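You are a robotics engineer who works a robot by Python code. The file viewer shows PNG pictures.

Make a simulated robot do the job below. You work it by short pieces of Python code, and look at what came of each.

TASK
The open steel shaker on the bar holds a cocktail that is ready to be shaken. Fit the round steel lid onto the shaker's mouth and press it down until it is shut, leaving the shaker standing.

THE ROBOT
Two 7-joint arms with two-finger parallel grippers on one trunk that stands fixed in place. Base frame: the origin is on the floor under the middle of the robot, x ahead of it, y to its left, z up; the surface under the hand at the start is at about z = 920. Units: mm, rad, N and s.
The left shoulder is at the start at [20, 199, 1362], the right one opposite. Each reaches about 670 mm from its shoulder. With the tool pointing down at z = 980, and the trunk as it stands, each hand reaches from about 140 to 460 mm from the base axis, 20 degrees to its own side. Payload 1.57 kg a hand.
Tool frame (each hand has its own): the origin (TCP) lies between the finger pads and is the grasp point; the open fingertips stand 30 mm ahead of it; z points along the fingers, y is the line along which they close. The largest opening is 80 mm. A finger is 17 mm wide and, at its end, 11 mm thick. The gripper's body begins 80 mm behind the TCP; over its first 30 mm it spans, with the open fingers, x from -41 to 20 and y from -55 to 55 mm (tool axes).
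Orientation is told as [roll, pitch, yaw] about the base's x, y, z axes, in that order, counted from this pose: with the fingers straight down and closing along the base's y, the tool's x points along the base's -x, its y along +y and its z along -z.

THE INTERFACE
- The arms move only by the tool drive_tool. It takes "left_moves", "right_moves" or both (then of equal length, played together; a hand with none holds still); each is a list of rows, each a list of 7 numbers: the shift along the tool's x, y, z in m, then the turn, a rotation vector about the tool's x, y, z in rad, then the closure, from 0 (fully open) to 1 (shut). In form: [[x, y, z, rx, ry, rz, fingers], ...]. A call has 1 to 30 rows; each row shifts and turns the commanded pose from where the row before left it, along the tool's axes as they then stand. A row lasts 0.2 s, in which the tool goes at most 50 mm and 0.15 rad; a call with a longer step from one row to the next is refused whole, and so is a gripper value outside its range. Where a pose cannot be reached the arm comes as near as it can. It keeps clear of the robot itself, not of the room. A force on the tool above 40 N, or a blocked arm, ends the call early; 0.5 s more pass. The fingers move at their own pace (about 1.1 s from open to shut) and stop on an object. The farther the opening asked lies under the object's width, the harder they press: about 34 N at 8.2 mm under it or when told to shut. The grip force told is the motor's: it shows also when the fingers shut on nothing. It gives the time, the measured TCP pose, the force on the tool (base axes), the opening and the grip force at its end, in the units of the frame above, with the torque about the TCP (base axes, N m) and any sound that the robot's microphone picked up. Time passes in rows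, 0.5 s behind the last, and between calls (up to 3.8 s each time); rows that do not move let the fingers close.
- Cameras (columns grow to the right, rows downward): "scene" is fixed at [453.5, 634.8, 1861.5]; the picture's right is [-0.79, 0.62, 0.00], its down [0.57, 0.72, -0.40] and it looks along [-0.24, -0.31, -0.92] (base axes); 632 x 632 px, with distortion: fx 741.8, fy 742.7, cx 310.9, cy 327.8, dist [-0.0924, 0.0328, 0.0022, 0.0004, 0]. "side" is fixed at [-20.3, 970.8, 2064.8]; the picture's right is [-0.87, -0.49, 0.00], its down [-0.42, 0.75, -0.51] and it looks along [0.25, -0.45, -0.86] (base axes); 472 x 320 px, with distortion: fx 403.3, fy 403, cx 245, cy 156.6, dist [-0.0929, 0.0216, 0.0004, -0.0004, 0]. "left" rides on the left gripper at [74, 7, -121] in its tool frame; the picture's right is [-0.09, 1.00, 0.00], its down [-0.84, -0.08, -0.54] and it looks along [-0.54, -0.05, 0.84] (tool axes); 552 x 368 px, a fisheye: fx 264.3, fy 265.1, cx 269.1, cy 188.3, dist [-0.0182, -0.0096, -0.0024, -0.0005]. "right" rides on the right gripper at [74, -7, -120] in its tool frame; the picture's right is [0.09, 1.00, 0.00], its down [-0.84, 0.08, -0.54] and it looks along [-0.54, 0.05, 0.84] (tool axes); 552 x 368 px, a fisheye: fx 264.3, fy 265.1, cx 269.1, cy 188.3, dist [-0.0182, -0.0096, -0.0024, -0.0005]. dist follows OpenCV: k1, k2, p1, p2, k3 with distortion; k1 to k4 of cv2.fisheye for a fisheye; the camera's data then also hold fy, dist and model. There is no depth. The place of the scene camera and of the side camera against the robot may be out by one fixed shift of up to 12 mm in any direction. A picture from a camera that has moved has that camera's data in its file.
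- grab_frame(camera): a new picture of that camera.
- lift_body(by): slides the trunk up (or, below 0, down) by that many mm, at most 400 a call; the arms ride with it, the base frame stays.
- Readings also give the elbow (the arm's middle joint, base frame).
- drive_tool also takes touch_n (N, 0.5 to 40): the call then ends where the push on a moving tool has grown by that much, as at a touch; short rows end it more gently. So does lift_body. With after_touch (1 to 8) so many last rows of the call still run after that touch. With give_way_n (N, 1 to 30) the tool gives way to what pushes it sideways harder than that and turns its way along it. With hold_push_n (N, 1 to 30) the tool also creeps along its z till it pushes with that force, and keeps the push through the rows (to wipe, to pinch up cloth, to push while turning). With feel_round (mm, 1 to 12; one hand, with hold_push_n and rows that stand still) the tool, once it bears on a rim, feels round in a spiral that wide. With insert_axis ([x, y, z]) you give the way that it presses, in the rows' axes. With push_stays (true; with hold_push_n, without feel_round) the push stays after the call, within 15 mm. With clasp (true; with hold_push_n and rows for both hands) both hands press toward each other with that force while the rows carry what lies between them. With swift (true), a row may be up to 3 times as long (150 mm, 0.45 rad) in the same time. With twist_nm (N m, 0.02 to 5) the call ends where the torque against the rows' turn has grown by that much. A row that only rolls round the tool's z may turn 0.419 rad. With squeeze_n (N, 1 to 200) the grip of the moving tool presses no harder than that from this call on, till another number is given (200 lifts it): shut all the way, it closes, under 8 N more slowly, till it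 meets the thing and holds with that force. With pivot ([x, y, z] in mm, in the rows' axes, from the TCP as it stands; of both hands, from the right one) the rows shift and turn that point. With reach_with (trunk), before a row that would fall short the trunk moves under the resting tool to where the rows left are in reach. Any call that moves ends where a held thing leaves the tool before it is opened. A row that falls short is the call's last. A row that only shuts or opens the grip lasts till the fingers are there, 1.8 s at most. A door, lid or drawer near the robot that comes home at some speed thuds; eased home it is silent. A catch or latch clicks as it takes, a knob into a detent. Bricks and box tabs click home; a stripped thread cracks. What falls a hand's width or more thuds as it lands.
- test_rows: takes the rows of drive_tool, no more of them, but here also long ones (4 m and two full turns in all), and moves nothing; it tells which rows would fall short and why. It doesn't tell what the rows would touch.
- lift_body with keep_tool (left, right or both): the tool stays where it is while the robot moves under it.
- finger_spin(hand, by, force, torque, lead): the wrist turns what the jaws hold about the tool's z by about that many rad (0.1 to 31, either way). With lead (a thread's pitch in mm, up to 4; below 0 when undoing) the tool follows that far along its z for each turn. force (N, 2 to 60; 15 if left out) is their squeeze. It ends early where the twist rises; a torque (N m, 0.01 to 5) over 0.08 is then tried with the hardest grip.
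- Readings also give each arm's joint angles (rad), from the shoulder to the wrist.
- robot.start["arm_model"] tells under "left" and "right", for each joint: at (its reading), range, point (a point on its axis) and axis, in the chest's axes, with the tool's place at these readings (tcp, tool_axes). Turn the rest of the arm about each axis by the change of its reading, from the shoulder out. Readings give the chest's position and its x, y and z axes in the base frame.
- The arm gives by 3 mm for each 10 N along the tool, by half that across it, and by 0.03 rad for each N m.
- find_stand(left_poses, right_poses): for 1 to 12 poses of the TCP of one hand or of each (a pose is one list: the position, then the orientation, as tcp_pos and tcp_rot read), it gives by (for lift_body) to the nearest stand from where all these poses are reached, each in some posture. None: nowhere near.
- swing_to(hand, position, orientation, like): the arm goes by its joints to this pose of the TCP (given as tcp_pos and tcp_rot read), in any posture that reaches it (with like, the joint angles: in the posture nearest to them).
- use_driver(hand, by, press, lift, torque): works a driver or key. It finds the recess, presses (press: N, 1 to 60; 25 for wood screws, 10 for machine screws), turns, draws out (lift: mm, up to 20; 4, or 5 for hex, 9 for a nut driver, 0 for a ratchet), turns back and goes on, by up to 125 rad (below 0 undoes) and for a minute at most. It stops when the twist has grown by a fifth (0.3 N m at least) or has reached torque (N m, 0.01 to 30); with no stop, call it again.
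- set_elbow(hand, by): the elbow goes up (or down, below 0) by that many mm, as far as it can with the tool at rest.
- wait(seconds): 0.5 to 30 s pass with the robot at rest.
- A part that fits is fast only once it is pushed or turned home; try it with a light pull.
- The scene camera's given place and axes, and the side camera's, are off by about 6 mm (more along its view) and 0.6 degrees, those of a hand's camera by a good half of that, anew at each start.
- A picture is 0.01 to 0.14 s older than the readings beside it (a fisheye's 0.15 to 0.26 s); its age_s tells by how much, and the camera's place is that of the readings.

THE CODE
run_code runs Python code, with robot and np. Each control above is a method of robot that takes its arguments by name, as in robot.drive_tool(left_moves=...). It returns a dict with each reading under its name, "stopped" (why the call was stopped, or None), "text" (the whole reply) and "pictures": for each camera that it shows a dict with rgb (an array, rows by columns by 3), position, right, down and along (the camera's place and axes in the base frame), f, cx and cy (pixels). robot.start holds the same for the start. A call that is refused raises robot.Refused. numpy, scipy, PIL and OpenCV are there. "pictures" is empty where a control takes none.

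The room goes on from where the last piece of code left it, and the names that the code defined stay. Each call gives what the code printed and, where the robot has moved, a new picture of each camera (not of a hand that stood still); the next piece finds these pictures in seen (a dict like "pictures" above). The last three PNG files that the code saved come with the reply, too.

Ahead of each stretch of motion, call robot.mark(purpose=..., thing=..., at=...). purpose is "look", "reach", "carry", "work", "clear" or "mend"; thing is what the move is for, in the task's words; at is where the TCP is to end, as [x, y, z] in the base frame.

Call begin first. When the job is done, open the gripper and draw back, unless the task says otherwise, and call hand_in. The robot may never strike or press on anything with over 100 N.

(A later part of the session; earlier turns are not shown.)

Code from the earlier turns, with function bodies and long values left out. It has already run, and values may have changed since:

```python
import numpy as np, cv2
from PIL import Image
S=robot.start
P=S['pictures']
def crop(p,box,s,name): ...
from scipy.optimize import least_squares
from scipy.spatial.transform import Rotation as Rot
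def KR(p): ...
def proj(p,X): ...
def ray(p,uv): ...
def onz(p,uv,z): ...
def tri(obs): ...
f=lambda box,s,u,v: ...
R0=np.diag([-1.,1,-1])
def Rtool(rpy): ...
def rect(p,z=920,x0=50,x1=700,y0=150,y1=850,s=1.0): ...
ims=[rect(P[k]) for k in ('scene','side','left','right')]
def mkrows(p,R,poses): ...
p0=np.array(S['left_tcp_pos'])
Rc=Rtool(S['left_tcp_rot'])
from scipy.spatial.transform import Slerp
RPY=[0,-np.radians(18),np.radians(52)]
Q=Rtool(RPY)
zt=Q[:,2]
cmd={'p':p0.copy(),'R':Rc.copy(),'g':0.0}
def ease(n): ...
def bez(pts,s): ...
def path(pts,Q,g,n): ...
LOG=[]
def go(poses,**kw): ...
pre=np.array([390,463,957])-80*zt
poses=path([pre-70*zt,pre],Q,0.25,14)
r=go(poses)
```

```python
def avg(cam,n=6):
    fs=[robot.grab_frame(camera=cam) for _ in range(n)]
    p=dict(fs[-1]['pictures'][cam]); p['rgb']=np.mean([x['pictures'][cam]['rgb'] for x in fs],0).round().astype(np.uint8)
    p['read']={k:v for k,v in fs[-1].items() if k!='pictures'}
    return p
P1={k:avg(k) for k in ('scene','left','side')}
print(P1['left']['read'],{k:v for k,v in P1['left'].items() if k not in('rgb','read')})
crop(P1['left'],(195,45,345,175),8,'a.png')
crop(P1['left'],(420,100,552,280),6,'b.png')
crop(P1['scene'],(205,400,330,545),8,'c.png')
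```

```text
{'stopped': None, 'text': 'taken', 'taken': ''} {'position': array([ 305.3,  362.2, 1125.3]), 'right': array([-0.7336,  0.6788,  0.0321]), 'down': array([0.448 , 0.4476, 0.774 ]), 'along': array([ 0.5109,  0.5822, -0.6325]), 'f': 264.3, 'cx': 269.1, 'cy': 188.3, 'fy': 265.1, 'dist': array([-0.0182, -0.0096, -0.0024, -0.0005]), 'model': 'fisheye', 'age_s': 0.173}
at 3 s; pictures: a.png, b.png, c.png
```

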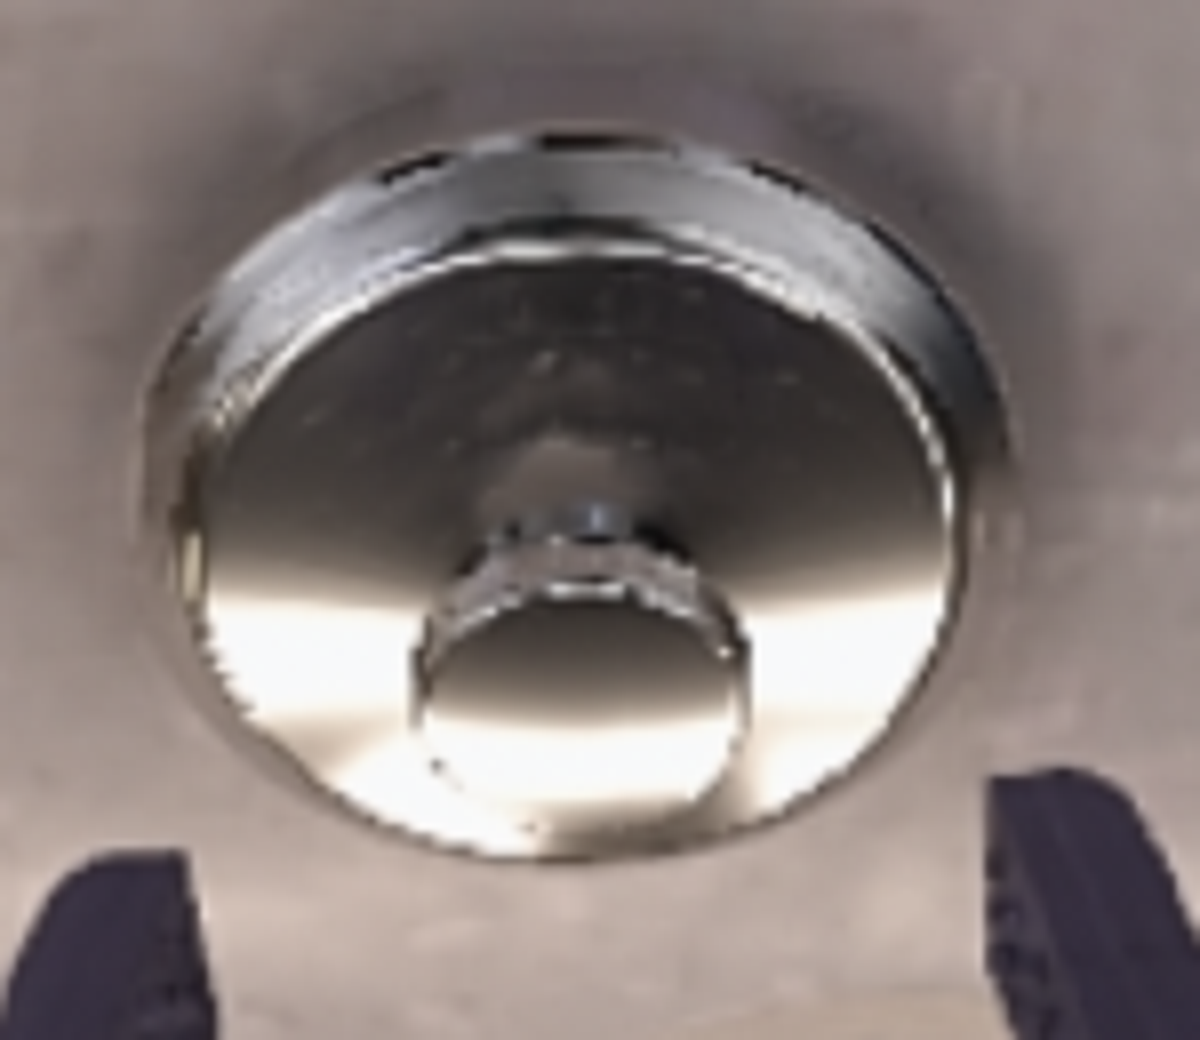

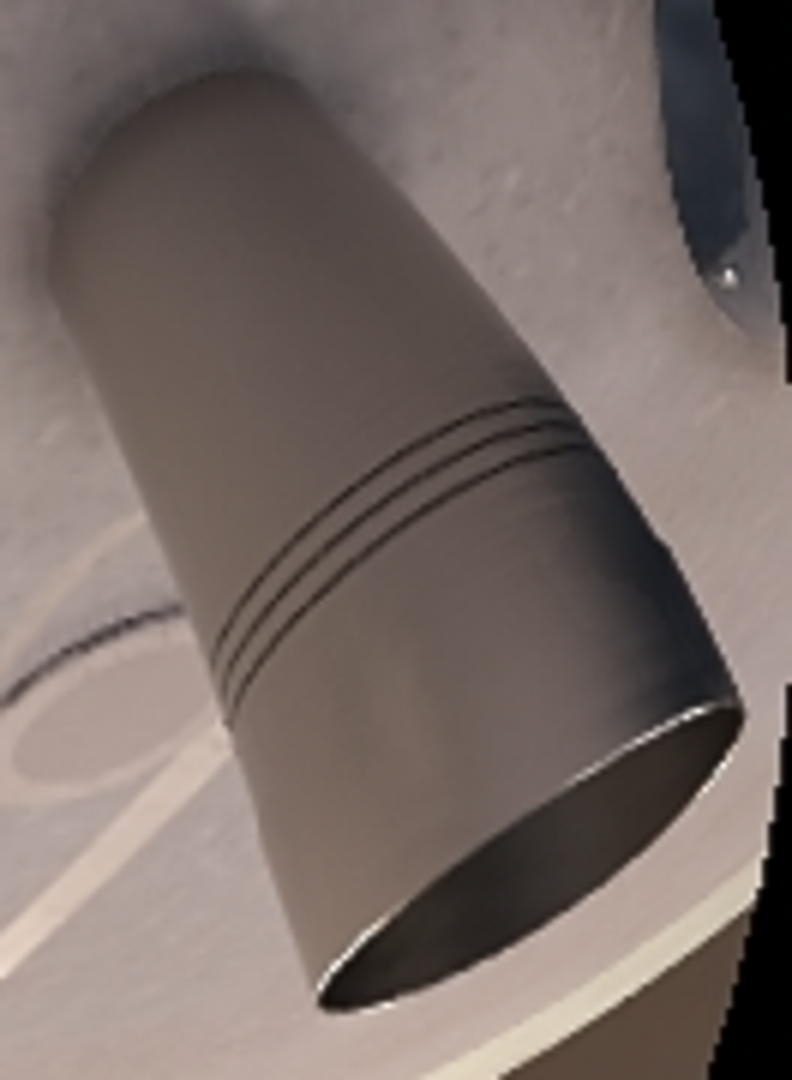

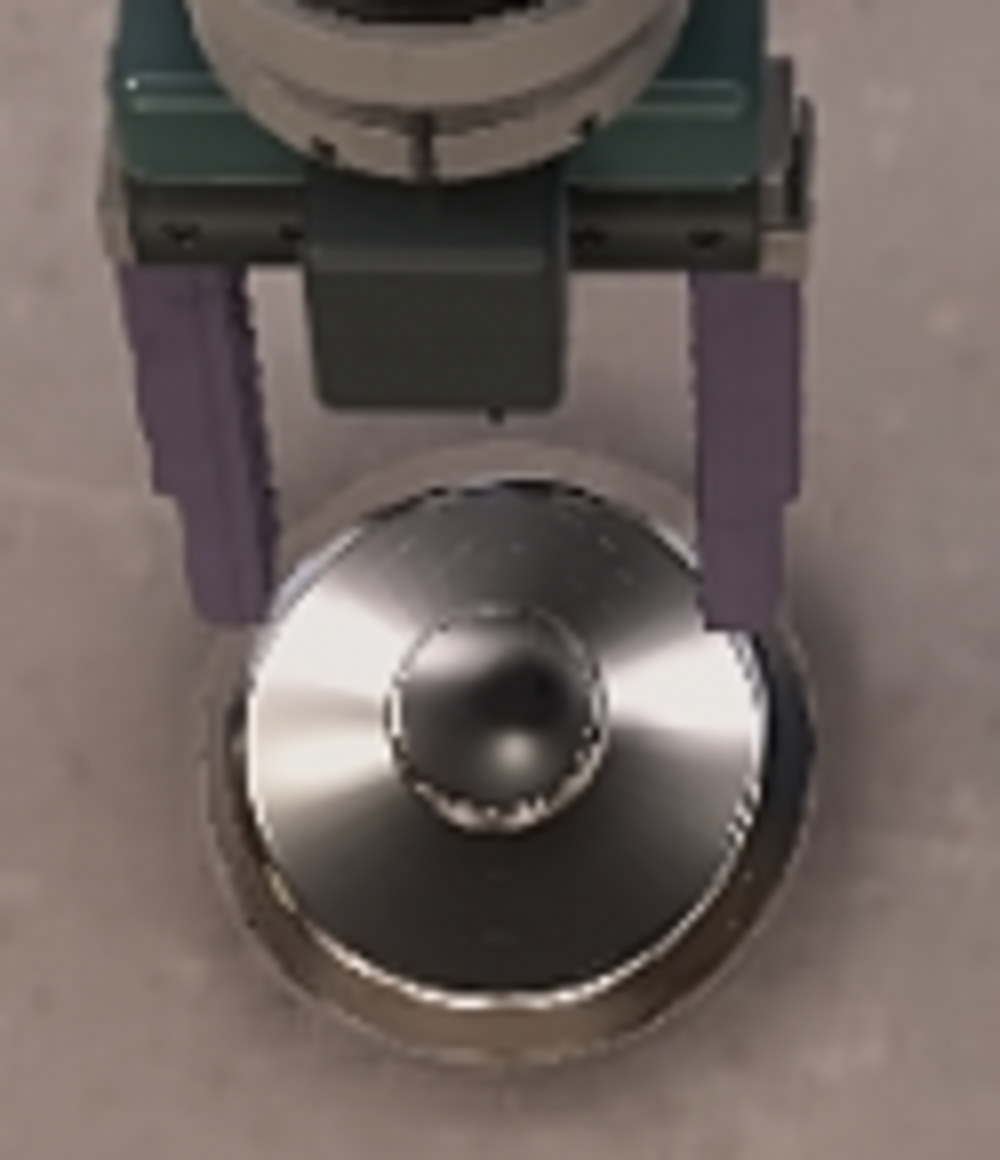

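```python
from scipy import ndimage as ndi
def hp(im):
    g=im.astype(np.float32).mean(2); return cv2.GaussianBlur(g,(0,0),1.2)-cv2.GaussianBlur(g,(0,0),5)
def matches(pa,pb,w=24,sr=12,step=30,thr=0.55):
    A0,B0=rect(pa),rect(pb);A,B=hp(A0),hp(B0);out=[]
    for i in range(w+sr,A.shape[0]-w-sr,step):
        for j in range(w+sr,A.shape[1]-w-sr,step):
            t=A[i-w:i+w+1,j-w:j+w+1];s=B[i-w-sr:i+w+sr+1,j-w-sr:j+w+sr+1]
            if np.abs(t).max()>16 or np.abs(s[sr//2:-sr//2,sr//2:-sr//2]).max()>18 or t.std()<.2 or s.std()<.2: continue
            m=cv2.matchTemplate(s,t,cv2.TM_CCOEFF_NORMED);a,b=np.unravel_index(m.argmax(),m.shape)
            if m[a,b]<thr or a in(0,2*sr) or b in (0,2*sr): continue
            da=.5*(m[a-1,b]-m[a+1,b])/(m[a-1,b]-2*m[a,b]+m[a+1,b]);db=.5*(m[a,b-1]-m[a,b+1])/(m[a,b-1]-2*m[a,b]+m[a,b+1])
            Xa=[700-i,850-j,920];Xb=[700-(i+a+da-sr),850-(j+b+db-sr),920]
            out.append(np.r_[proj(pa,Xa)[0],proj(pb,Xb)[0]])
    return np.array(out)
V={'sc':P['scene'],'sd':P['side'],'l0':P['left'],'l1':P1['left']}
TP={'l0':(p0,Rc),'l1':(np.array(r['left_tcp_pos']),Rtool(r['left_tcp_rot']))}
for k in TP:
    p,R=TP[k];print(k,R.T@(V[k]['position']-p),(KR(V[k])[1]@R).round(4))
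M={}
for a,b in (('sc','l0'),('sc','l1'),('l0','l1'),('sc','sd'),('sd','l0'),('sd','l1')):
    M[a,b]=matches(V[a],V[b]);print(a,b,len(M[a,b]))
def pts(box,s,l): return np.array([f(box,s,u,v) for u,v in l])
C=[]
C.append(('rim','l1',pts((420,100),6,[(320,997),(345,955),(385,915),(470,848),(580,778),(650,736),(710,706),(742,712),(722,770),(670,828),(600,882),(500,946),(400,997),(345,1011)])))
C.append(('rim','l0',pts((340,40),5,[(915,167),(885,197),(862,250),(850,320),(852,415),(870,455),(905,472),(945,445),(980,385),(995,325)])))
C.append(('rim','sc',pts((210,430),4,[(1015,181),(1100,205),(1165,275),(1192,370),(1170,455),(1110,513),(1035,529),(950,506),(885,440),(855,340),(880,255),(940,199)])))
C.append(('base','l1',pts((420,100),6,[(50,235),(75,180),(130,118),(190,80),(240,68),(285,78)])))
C.append(('sh','l1',pts((195,45),8,[(580,247),(420,272),(290,355),(225,435),(198,560),(700,262),(820,322),(910,420),(950,520),(940,610)])))
C.append(('sh','sc',pts((220,445),10,[(480,800),(350,775),(250,710),(175,590),(160,470),(200,300),(300,205),(480,160),(680,220),(770,325),(805,470),(775,600),(710,705),(600,780)])))
C.append(('sh','l0',pts((345,115),12,[(270,365),(330,310),(400,268),(530,232),(630,262),(700,345),(730,470)])))
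C.append(('kt','l1',pts((195,45),8,[(582,590),(500,603),(445,650),(422,710),(440,768),(660,603),(722,655),(740,710),(722,775),(690,805)])))
C.append(('kt','sc',pts((220,445),10,[(470,312),(385,345),(342,435),(375,520),(470,562),(560,525),(597,435),(560,348)])))
C.append(('kt','l0',pts((345,115),12,[(430,625),(455,545),(520,490),(590,475),(635,515),(645,570)])))
C.append(('sk','l1',pts((195,45),8,[(580,122),(400,160),(270,235),(180,340),(142,440),(760,155),(880,228),(970,330),(1012,440)])))
C.append(('sk','sc',pts((220,445),10,[(490,882),(330,850),(200,750),(115,590),(105,490),(640,850),(790,735),(865,570),(870,450),(830,320),(490,103),(330,140)])))
C.append(('lb','l1',pts((195,45),8,[(580,62),(440,88),(300,165),(720,78),(830,125)])))
# fingertip inner corners (tool frame)
FT=[('l1','l1',[8.5,-30.4,30],f((195,45),8,186,850)),('l1','l1',[8.5,30.4,30],f((195,45),8,986,777)),
    ('sc','l1',[-8.5,-30.4,30],f((205,400),8,262,626)),('sc','l1',[-8.5,30.4,30],f((205,400),8,706,632))]
for v,t,X,uv in FT: print(v,proj(V[v],TP[t][0]+TP[t][1]@X)[0]-uv)
def corr(k,x):
    p=dict(V[k]);R=KR(p)[1]
    d=x[0:6] if k.startswith('sc') else x[6:12] if k.startswith('sd') else x[12:18]
    p['position']=p['position']+R.T@d[:3]
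    R=Rot.from_rotvec(d[3:]).as_matrix()@R
    p['right'],p['down'],p['along']=R;return p
def circ(n,x):
    return {'rim':(x[19],x[20],x[21],x[22]),'base':(x[19],x[20],x[18],x[23]),'sh':(x[24],x[25],x[26],x[27]),'kt':(x[24],x[25],x[28],x[29]),'sk':(x[24],x[25],x[30],x[31]),'lb':(x[24],x[25],x[32],x[31])}[n]
ang=np.linspace(0,2*np.pi,181)
def cpts(c): return np.c_[c[0]+c[3]*np.cos(ang),c[1]+c[3]*np.sin(ang),np.full(len(ang),c[2])]
def cdist(q,uv):
    a,b=q[:-1],q[1:];e=b-a;w=uv[:,None]-a[None]
    t=np.clip((w*e).sum(2)/(e*e).sum(1),0,1);dd=np.linalg.norm(w-t[...,None]*e,axis=2);i=dd.argmin(1);n=np.arange(len(uv))
    return (e[i,0]*w[n,i,1]-e[i,1]*w[n,i,0])/np.linalg.norm(e[i],axis=1)
def res(x,parts=False):
    W={k:corr(k,x) for k in V};o={}
    o['prior']=np.r_[x[0:3]/9,x[3:6]/.008,x[6:9]/9,x[9:12]/.008,x[12:15]/2.5,x[15:18]/.005,(x[18]-920)/5]
    for (a,b),m in M.items():
        if len(m): o[a+b]=(onz(W[a],m[:,:2],x[18])-onz(W[b],m[:,2:],x[18]))[:,:2].ravel()/1.2
    for n,v,uv in C: o[n+v]=cdist(proj(W[v],cpts(circ(n,x))),uv)/.5
    o['ft']=np.concatenate([(proj(W[v],TP[t][0]+TP[t][1]@X)[0]-uv)/np.array([.5,2.]) for v,t,X,uv in FT])
    return o if parts else np.concatenate(list(o.values()))
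x0=np.r_[np.zeros(18),920,249,637,1066,45,35,390,463,945,39,965,15,930,47,920]
sol=least_squares(res,x0,loss='soft_l1',x_scale='jac');x=sol.x
np.set_printoptions(suppress=True,precision=3,linewidth=160)
print(x[:18],x[18:],np.sqrt(np.diag(np.linalg.inv(sol.jac.T@sol.jac)))[18:],sep='\n')
print({k:round(float(np.sqrt((v**2).mean())),2) for k,v in res(x,True).items()},res(x,True)['ft'])
```

```text
l0 [  72.02602808    5.04912306 -121.02304589] [[-0.0906  0.9959  0.0021]
 [-0.8374 -0.0749 -0.5413]
 [-0.539  -0.0507  0.8407]]
l1 [  73.51533432    6.21734156 -122.04556643] [[-0.0923  0.9957  0.0012]
 [-0.8366 -0.0769 -0.5425]
 [-0.54   -0.051   0.8401]]
sc l0 119
sc l1 50
l0 l1 58
sc sd 133
sd l0 115
sd l1 30
l1 [ 3.66092305 -2.40074654]
l1 [-0.37384771 -1.36705455]
sc [-1.23536808 -1.23049356]
sc [-4.35900032 -2.27536048]
[ -4.806 -10.643   2.05    0.006   0.001   0.018   9.245  -0.524  -2.938  -0.001  -0.     -0.001   3.139  -2.992  -1.552   0.006   0.005  -0.002]
[ 920.535  244.637  630.821 1071.186   45.134   35.2    386.792  459.386  943.96    39.725  966.209   15.404  933.78    47.901  716.39 ]
[1.282 0.413 0.604 1.114 0.197 0.496 0.383 0.543 1.377 0.178 1.271 0.136 1.517 0.216 3.106]
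{'prior': 0.87, 'scl0': 0.24, 'scl1': 0.69, 'l0l1': 0.84, 'scsd': 0.43, 'sdl0': 0.32, 'sdl1': 0.79, 'riml1': 1.13, 'riml0': 1.47, 'rimsc': 0.91, 'basel1': 0.73, 'shl1': 1.47, 'shsc': 0.98, 'shl0': 0.8, 'ktl1': 0.74, 'ktsc': 0.52, 'ktl0': 0.95, 'skl1': 0.73, 'sksc': 1.25, 'lbl1': 20.1, 'ft': 3.62} [ 0.915  0.627 -8.713  1.024  1.453  1.129 -4.695  1.081]
at 3 s; pictures: none, as the robot has not moved
```

```python
C=[c for c in C if c[0]!='lb']+[('lb','l1',pts((195,45),8,[(580,62),(440,88),(300,165),(720,78),(830,125)]))]
HV=['l0','l1']
CM={'l0':(p0,Rc),'l1':(cmd['p'].copy(),cmd['R'].copy())}
Rm=np.array([[-0.0914,0.9958,0.0016],[-0.837,-0.0759,-0.5419],[-0.5395,-0.0508,0.8404]]);Rm=Rot.from_matrix(Rm).as_matrix()
cm=np.array([73.5,6.5,-121.2])
def tool(k,x):
    i=36+6*HV.index(k);p,R=TP[k]
    return p+x[i:i+3],Rot.from_rotvec(x[i+3:i+6]).as_matrix()@R
def corr(k,x):
    p=dict(V[k]);R=KR(p)[1]
    if k in HV:
        tp,tR=tool(k,x);p['position']=tp+tR@cm;R=Rm@tR.T
    d=x[0:6] if k.startswith('sc') else x[6:12] if k.startswith('sd') else x[12:18]
    p['position']=p['position']+R.T@d[:3]
    R=Rot.from_rotvec(d[3:]).as_matrix()@R
    p['right'],p['down'],p['along']=R;return p
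def res(x,parts=False):
    W={k:corr(k,x) for k in V};o={}
    o['prior']=np.r_[x[0:3]/9,x[3:6]/.008,x[6:9]/9,x[9:12]/.008,x[12:15]/2.5,x[15:18]/.005,(x[18]-920)/5,(x[32]-x[18])/3,(x[33]-1)/1,x[34]/1.5,x[35]/1]
    for k in HV:
        i=36+6*HV.index(k);tp,tR=tool(k,x)
        o['p'+k]=np.r_[x[i:i+3]/.6,x[i+3:i+6]/.002,(tp+tR@cm-V[k]['position'])/.8,Rot.from_matrix(KR(V[k])[1].T@Rm@tR.T).as_rotvec()/.002]
    for (a,b),m in M.items():
        if len(m): o[a+b]=(onz(W[a],m[:,:2],x[18])-onz(W[b],m[:,2:],x[18]))[:,:2].ravel()/1.0
    for n,v,uv in C: o[n+v]=cdist(proj(W[v],cpts(circ(n,x))),uv)/.6
    o['ft']=np.concatenate([(proj(W[v],tool(t,x)[0]+tool(t,x)[1]@(X+np.sign(X)*x[[34,33,35]]))[0]-uv)/np.array([.5,.7]) for v,t,X,uv in FT])
    return o if parts else np.concatenate(list(o.values()))
x0=np.r_[x[:32],921,1,0,0,np.zeros(12)]
sol=least_squares(res,x0,loss='soft_l1',x_scale='jac');x=sol.x
def report():
    print(x[:18],x[18:36],np.sqrt(np.diag(np.linalg.inv(sol.jac.T@sol.jac)))[18:36],x[36:],sep='\n')
    print({k:round(float(np.sqrt((v**2).mean())),2) for k,v in res(x,True).items()},res(x,True)['ft'])
report()
def overlay(k,box,s,cs,name,extra=[]):
    p=corr(k,x);im=np.array(Image.fromarray(p['rgb']).crop(box).resize(((box[2]-box[0])*s,(box[3]-box[1])*s),Image.BICUBIC))
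    for X in [cpts(c)[::3] for c in cs]+extra:
        for u in (proj(p,X)-box[:2]+.5)*s-.5: cv2.circle(im,(int(round(u[0])),int(round(u[1]))),2,(0,255,0),-1)
    Image.fromarray(im).save(name)
overlay('l1',(195,45,345,175),8,[circ(n,x) for n in('sh','kt','sk','lb')]+[(x[24],x[25],x[28]-9,17)],'a.png')
overlay('l1',(420,100,552,280),6,[circ(n,x) for n in('rim','base')],'b.png')
overlay('sd',(170,130,260,250),8,[circ(n,x) for n in('rim','sh','kt')],'c.png')
```

```text
[-4.879 -6.466  1.191  0.003  0.002  0.016  3.351 -1.017 -2.843 -0.001 -0.003 -0.001  2.113 -0.211 -0.744  0.004  0.007 -0.003]
[ 921.456  247.42   631.335 1071.953   44.982   34.746  388.686  459.666  945.23    39.603  967.469   15.351  935.399   47.818  918.333    1.464   -1.057
   -0.044]
[1.984 1.018 1.113 1.706 0.248 0.537 0.689 0.66  2.044 0.231 1.924 0.159 2.177 0.278 2.384 0.367 0.919 0.957]
[ 1.416 -0.367 -0.112  0.001  0.     0.003 -0.218 -0.211  0.303  0.    -0.    -0.005]
{'prior': 0.69, 'pl0': 0.98, 'pl1': 1.09, 'scl0': 0.17, 'scl1': 0.55, 'l0l1': 0.63, 'scsd': 0.5, 'sdl0': 0.3, 'sdl1': 0.53, 'riml1': 0.63, 'riml0': 1.08, 'rimsc': 0.71, 'basel1': 0.6, 'shl1': 1.19, 'shsc': 0.86, 'shl0': 0.61, 'ktl1': 0.54, 'ktsc': 0.37, 'ktl0': 0.66, 'skl1': 0.66, 'sksc': 0.96, 'lbl1': 1.52, 'ft': 0.62} [-0.703 -0.33  -0.367  0.182  1.483 -0.142  0.272  0.052]
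at 3 s; pictures: a.png, b.png, c.png
```

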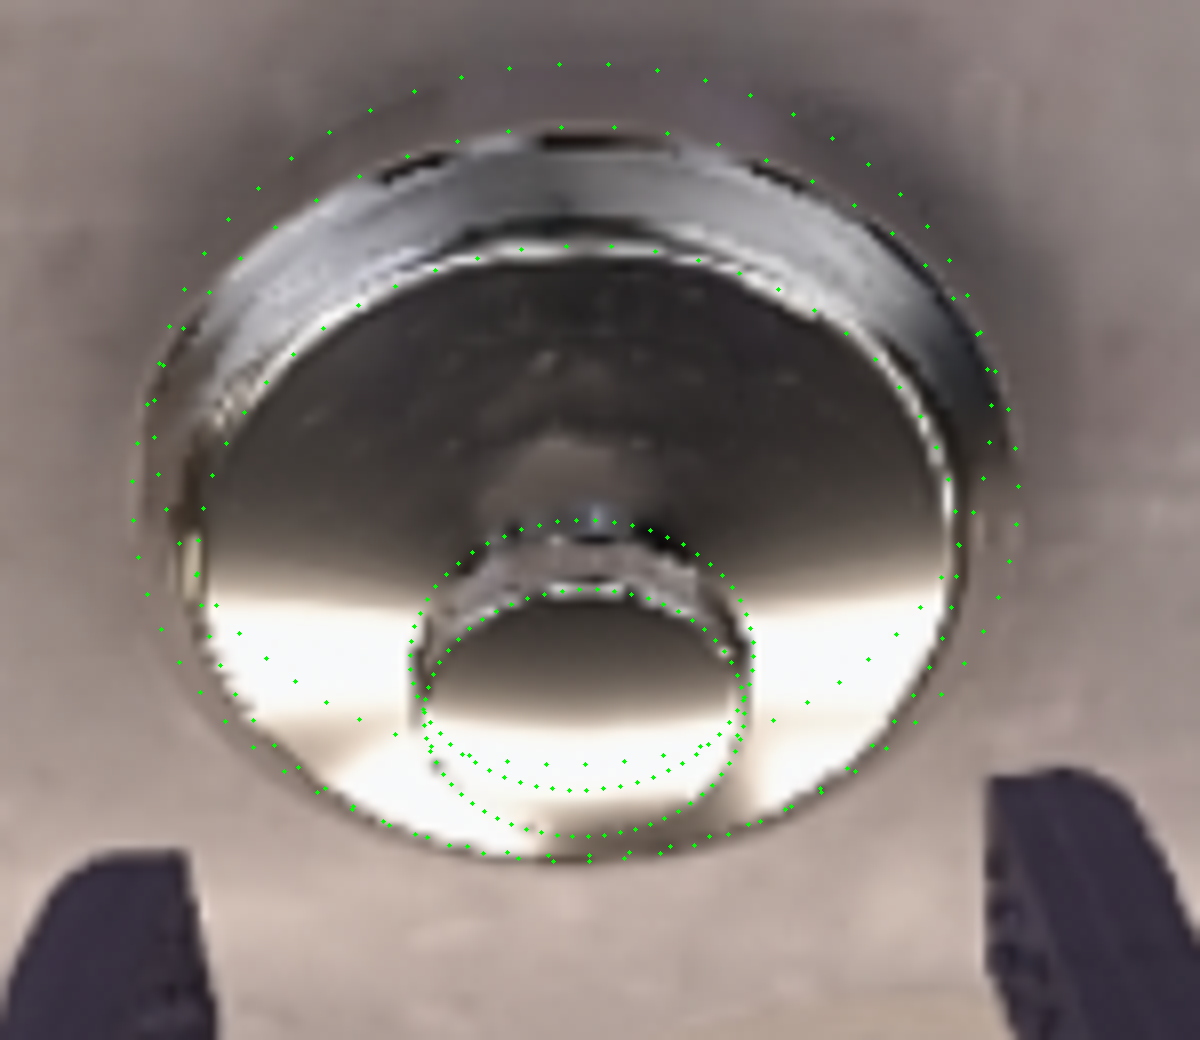

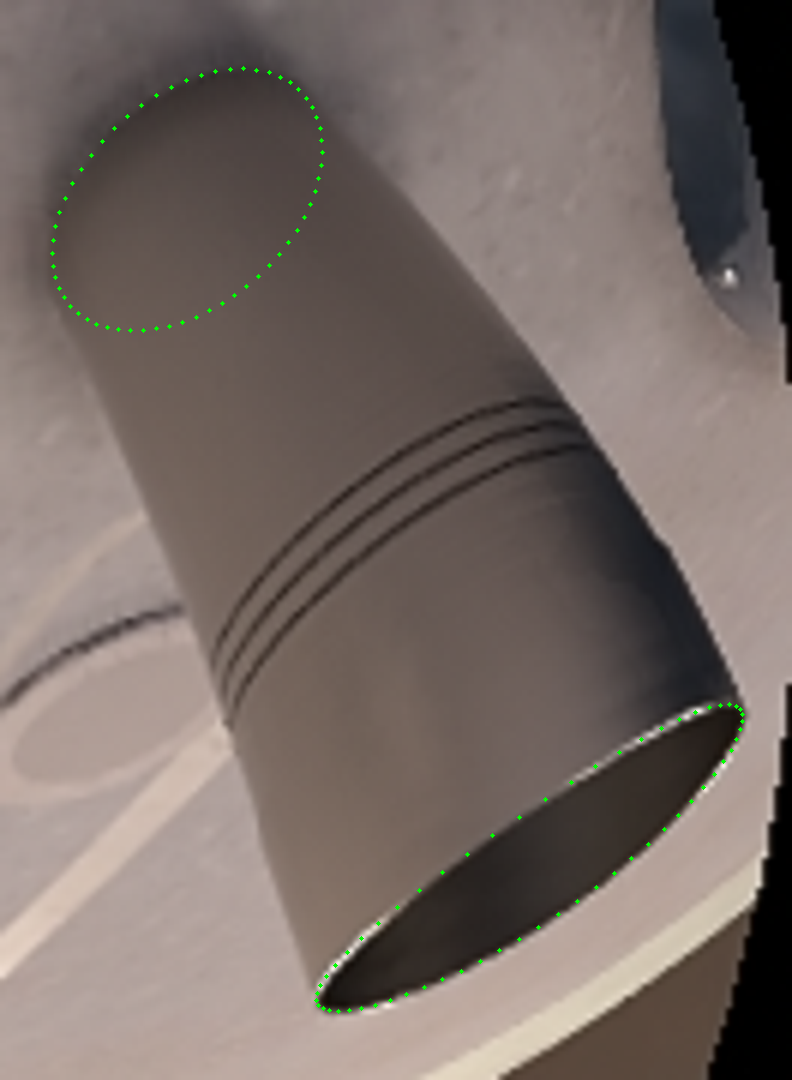

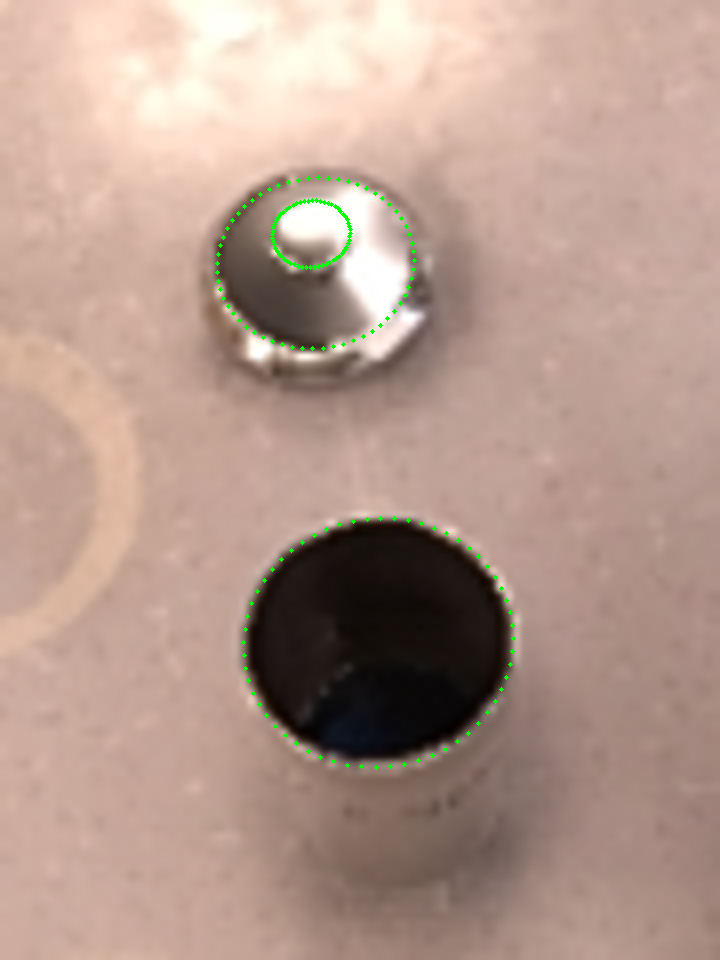

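```python
gp=np.array([388.7,459.7,963.3])-19*zt
robot.mark(purpose='reach',thing='round steel lid',at=[float(v) for v in gp])
r=go(path([gp],Q,0.42,7))
P2={k:avg(k,4) for k in ('scene','left','side')}
crop(P2['left'],(185,80,355,230),7,'a.png')
crop(P2['scene'],(205,410,330,545),8,'b.png')
print(gp)
```

```text
stopped None
clock: 4.9
left_tcp_pos: [386.7, 455.8, 979.4]
left_tcp_rot: [0.001, -0.31, 0.91]
left_ft_force: [-0.3, 0.4, -0.3]
left_moment: [-0.01, 0.02, 0.0]
left_finger_gap: 46.0
left_finger_force: 0.2
left_joint angles: [0.691, 0.908, -0.833, 1.023, 0.883, -1.121, 0.983]
left_elbow: [136.7, 376.7, 1248.7]
left joints allow a turn about the tool's z of: [4.014, -3.142]
trunk travel left (down, up): [-737.0, 503.0]
chest position: [-1.0, 0.8, 1362.4]
chest axes: [[1.0, 0.0, 0.0], [0.0, 1.0, 0.0], [0.0, 0.0, 1.0]]
[385.085 455.073 981.37 ]
at 5 s; pictures: scene, left, side, a.png, b.png
```

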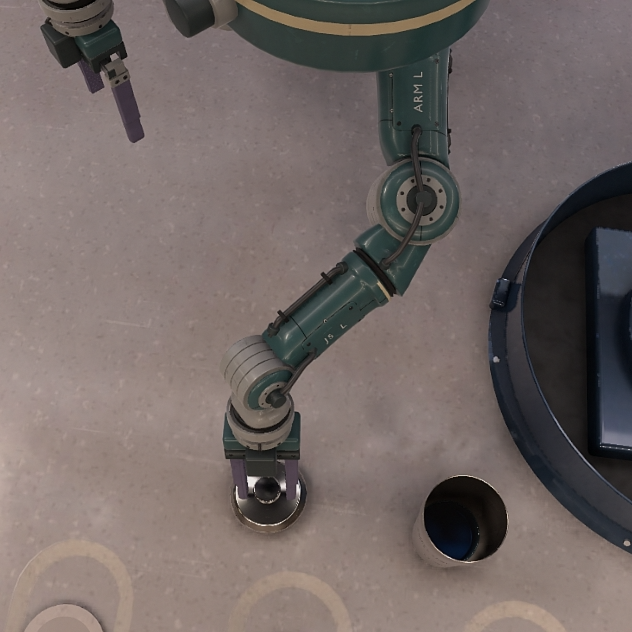

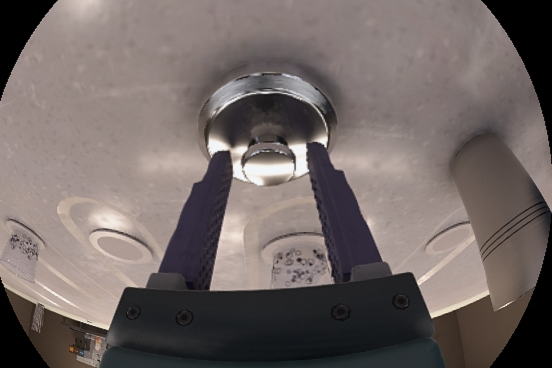

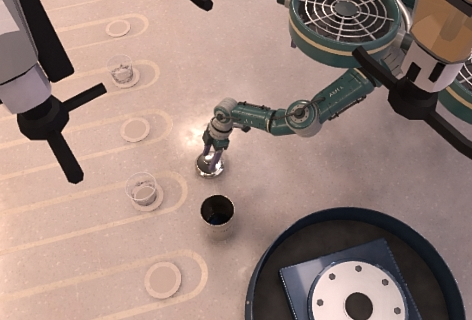

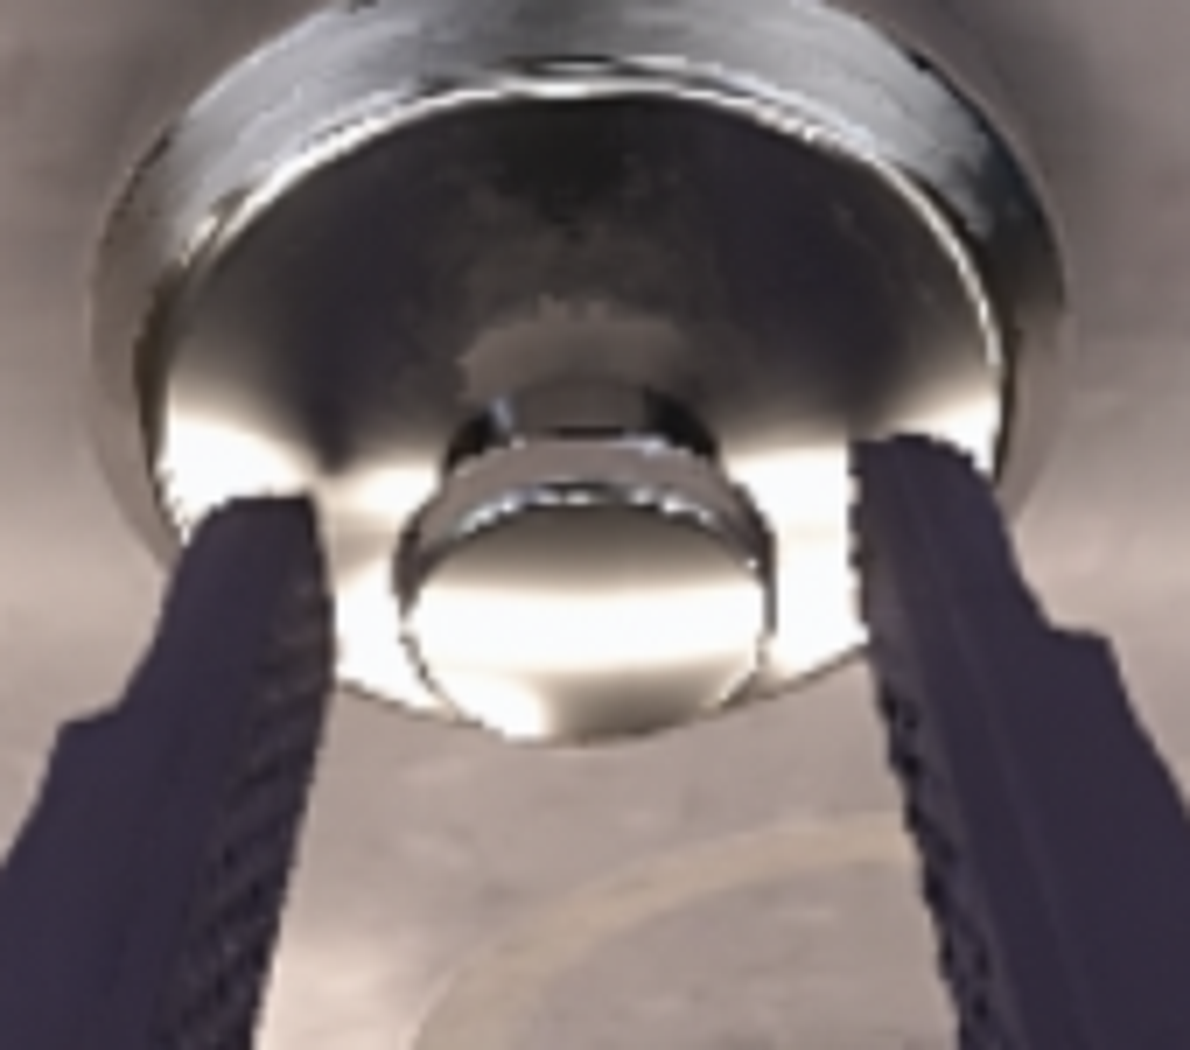

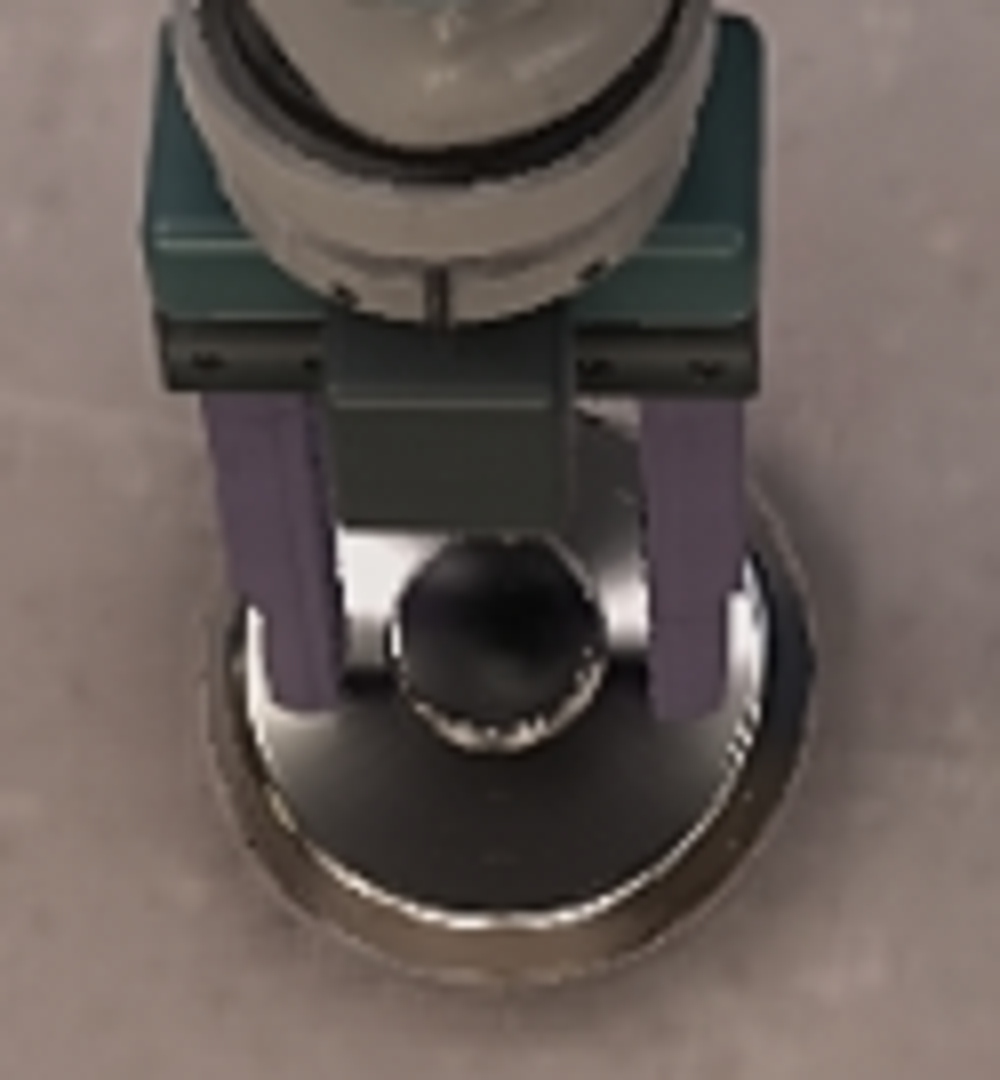

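```python
r2=r
robot.mark(purpose='reach',thing='round steel lid',at=[float(v) for v in gp])
r3=r=go([(cmd['p'],cmd['R'],1.0)])
P3={k:avg(k,4) for k in ('scene','left','side')}
crop(P2['left'],(185,50,355,200),7,'a.png')
crop(P3['left'],(185,50,355,200),7,'b.png')
crop(P3['scene'],(205,410,330,545),8,'c.png')
```

```text
stopped None
clock: 5.7
left_tcp_pos: [386.9, 455.8, 979.6]
left_tcp_rot: [0.005, -0.309, 0.909]
left_ft_force: [0.2, 0.8, -0.1]
left_mean force: [-0.15, -0.06, 0.34]
left_moment: [-0.02, -0.01, 0.02]
left_finger_gap: 28.6
left_finger_force: 34.3
left_joint angles: [0.693, 0.908, -0.834, 1.023, 0.881, -1.121, 0.983]
left_elbow: [137.5, 374.9, 1246.8]
left joints allow a turn about the tool's z of: [4.014, -3.142]
trunk travel left (down, up): [-737.0, 503.0]
chest position: [-1.0, 0.8, 1362.4]
chest axes: [[1.0, 0.0, 0.0], [0.0, 1.0, 0.0], [0.0, 0.0, 1.0]]
at 6 s; pictures: scene, left, side, a.png, b.png, c.png
```

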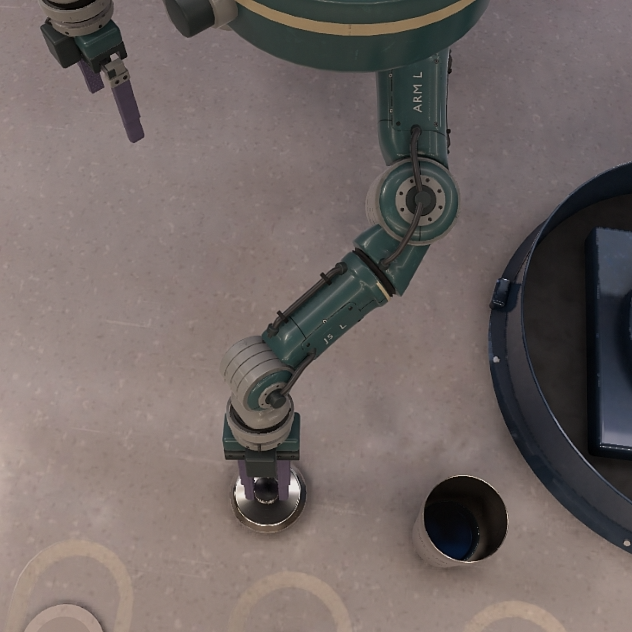

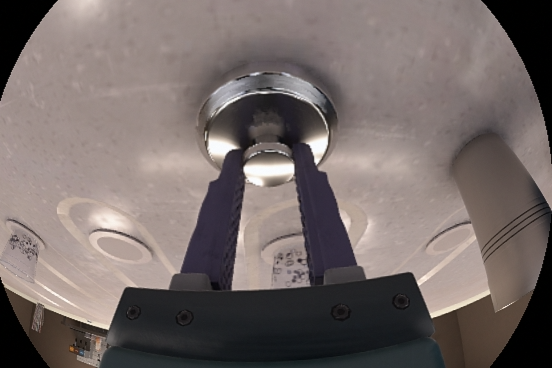

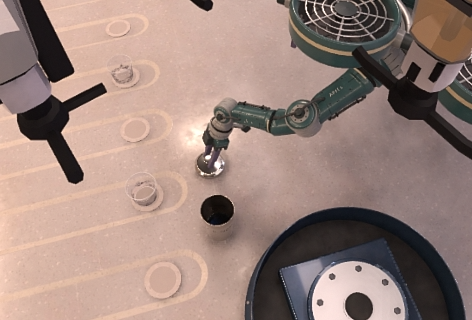

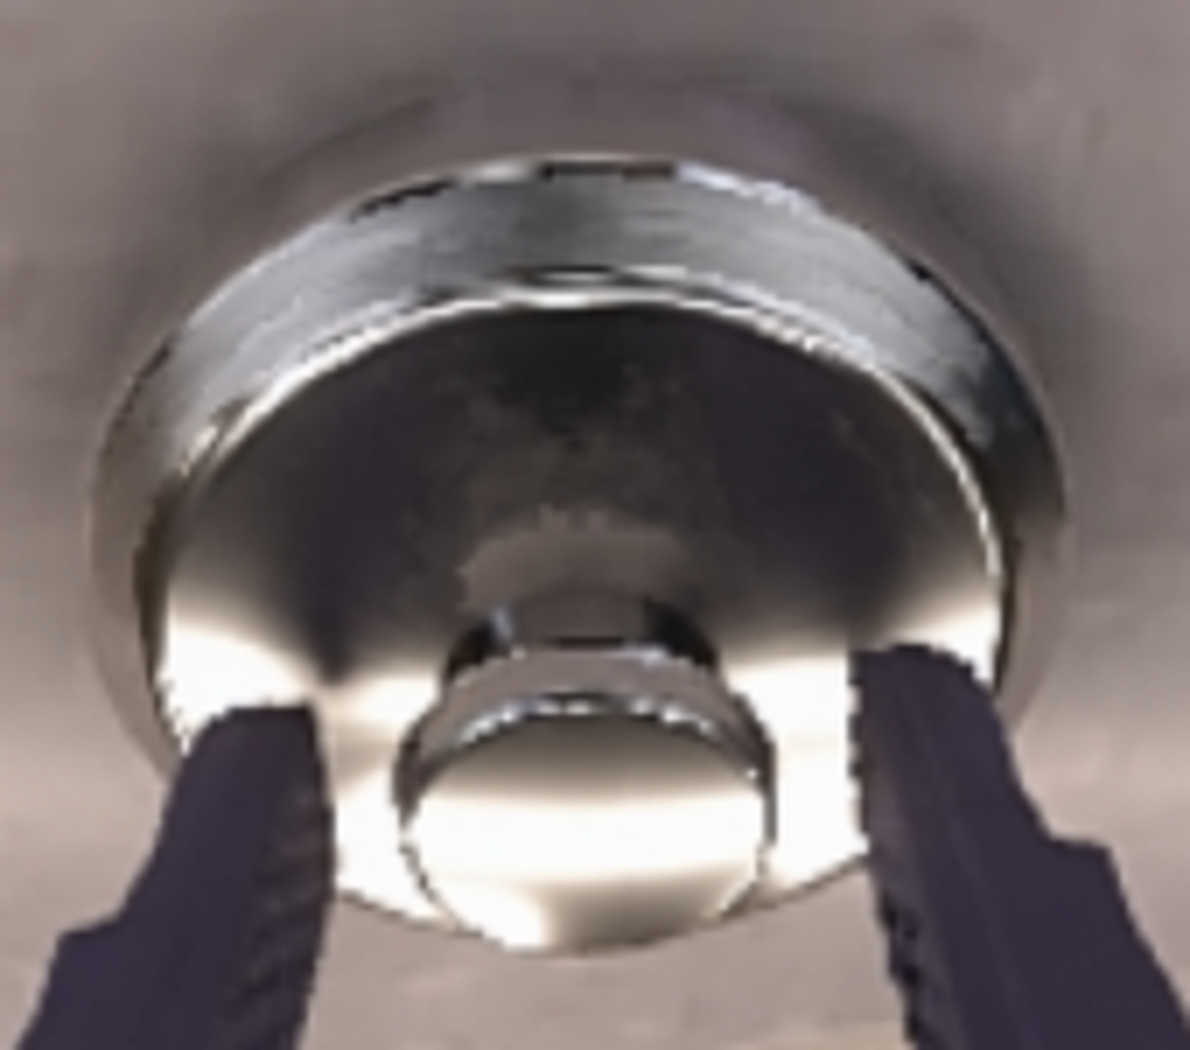

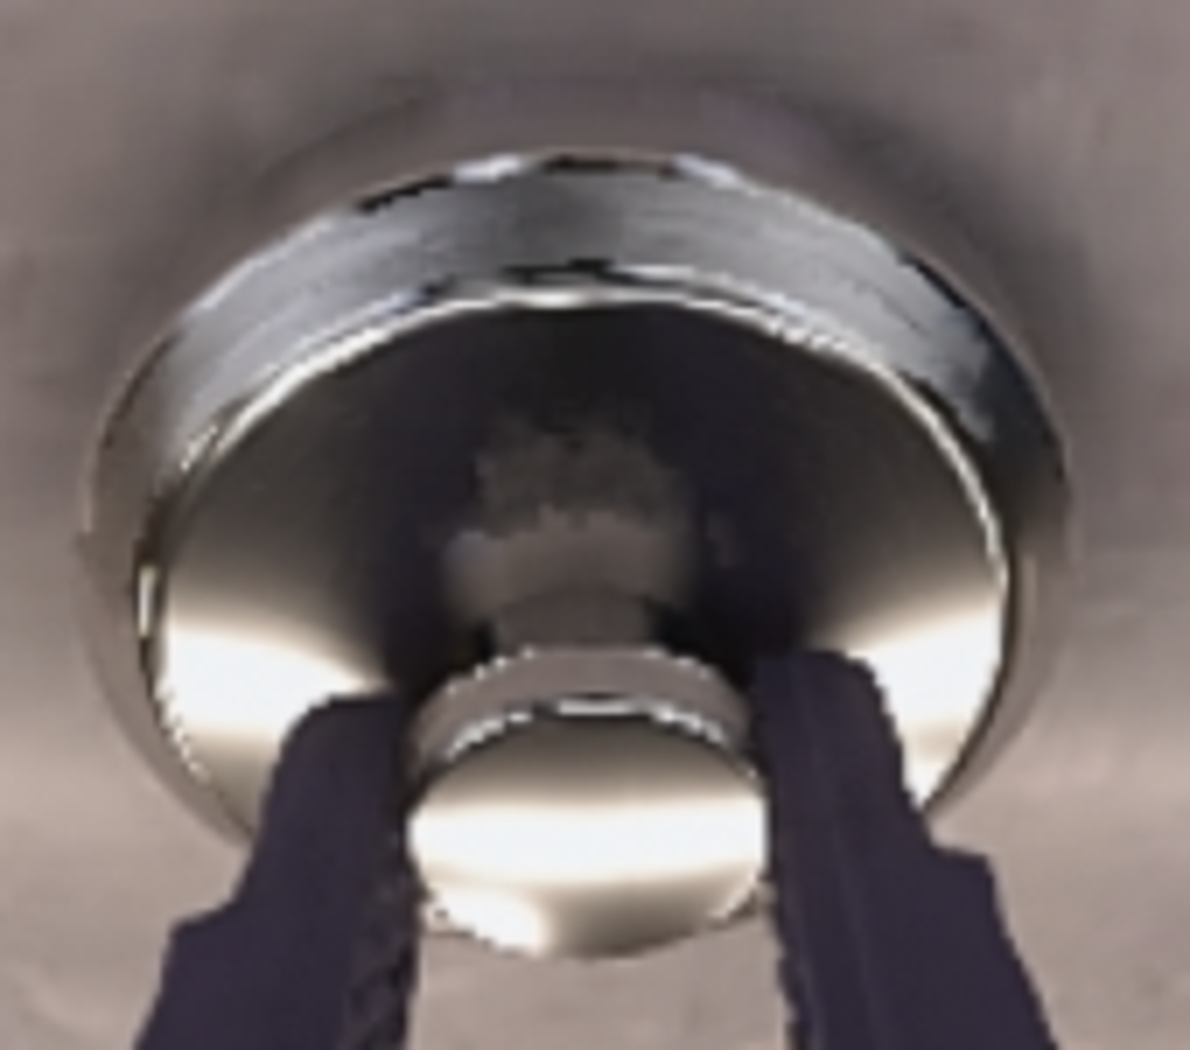

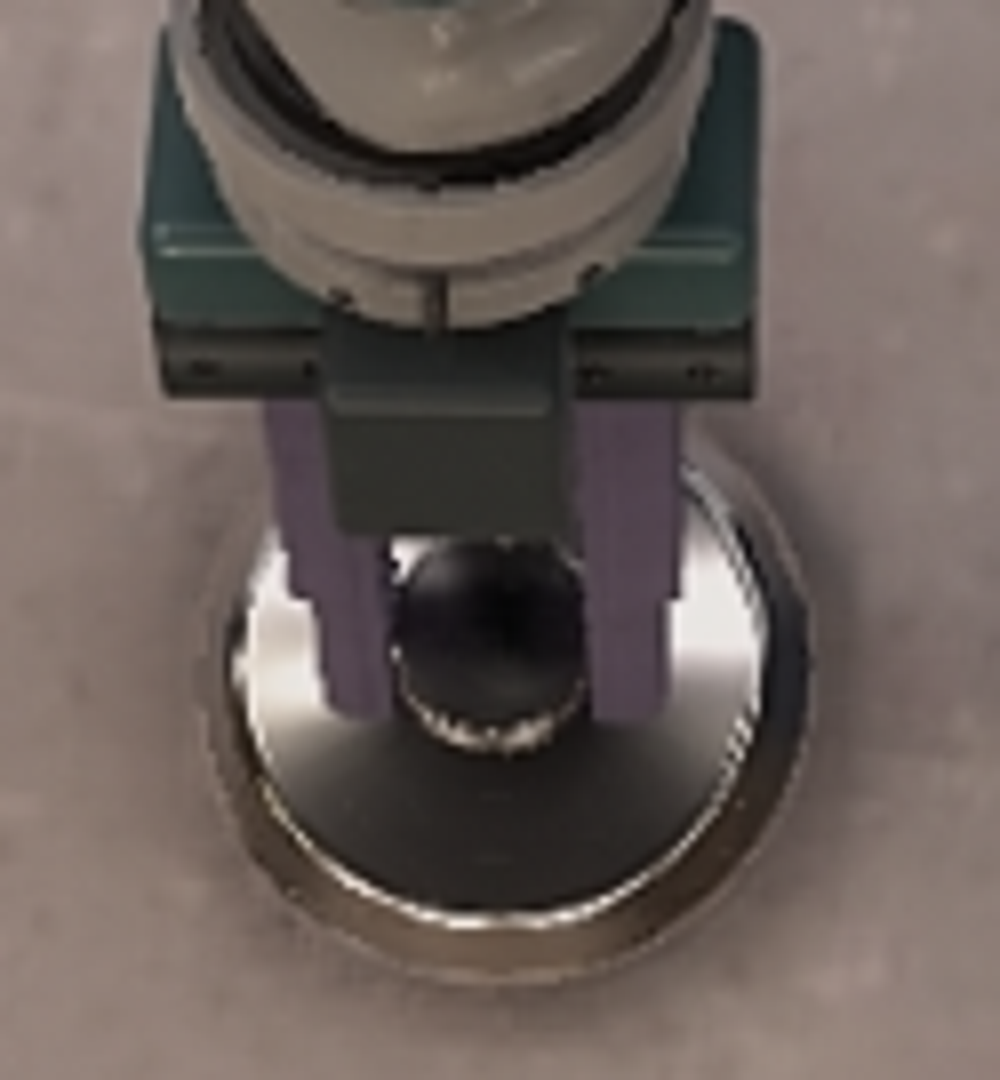

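```python
D=np.array([-141.3,171.6,0]);U=np.array([0,0,1.])
hov=gp+D+168*U
poses=path([gp+170*U,gp+.25*D+205*U,gp+D+205*U,hov],Q,1.0,18)
for q,_,_ in poses: print((np.linalg.norm((q-gp-D)[:2])-93).round(),(q[2]-gp[2]-150.5).round(),end=' | ')
rows=mkrows(cmd['p'],cmd['R'],poses);print(max(np.linalg.norm(v[:3]) for v in rows))
t=robot.test_rows(left_moves=rows)['text'];print(t)
assert 'every row' in t and all((np.linalg.norm((q-gp-D)[:2])-93>25) or (q[2]-gp[2]-150.5>15) for q,_,_ in poses)
robot.mark(purpose='carry',thing='round steel lid',at=[float(v) for v in hov])
r4=r=go(poses)
P4={k:avg(k,4) for k in ('scene','left','side')}
crop(P4['left'],(185,10,355,200),6,'a.png')
crop(P4['scene'],(400,440,530,580),8,'b.png')
crop(P4['side'],(180,165,260,250),10,'c.png')
```

```text
129.0 -145.0 | 129.0 -128.0 | 127.0 -104.0 | 124.0 -77.0 | 116.0 -49.0 | 105.0 -22.0 | 87.0 0.0 | 65.0 18.0 | 39.0 31.0 | 10.0 38.0 | -18.0 41.0 | -44.0 41.0 | -64.0 37.0 | -79.0 33.0 | -88.0 27.0 | -92.0 22.0 | -93.0 19.0 | -93.0 18.0 | 0.029514393369316647
every row is in reach
stopped None
clock: 9.6
left_tcp_pos: [244.4, 624.6, 1147.2]
left_tcp_rot: [0.004, -0.311, 0.909]
left_ft_force: [-0.2, 1.3, -0.6]
left_moment: [0.03, 0.01, 0.01]
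left_finger_gap: 28.6
left_finger_force: 34.3
left_joint angles: [0.66, 1.67, -0.866, 1.105, 1.611, -1.136, 0.4]
left_elbow: [29.4, 441.1, 1377.7]
left joints allow a turn about the tool's z of: [3.316, -2.618]
trunk travel left (down, up): [-737.0, 503.0]
chest position: [-1.0, 0.7, 1361.9]
chest axes: [[1.0, 0.0, -0.0001], [0.0, 1.0, -0.0001], [0.0001, 0.0001, 1.0]]
at 10 s; pictures: scene, left, side, a.png, b.png, c.png
```

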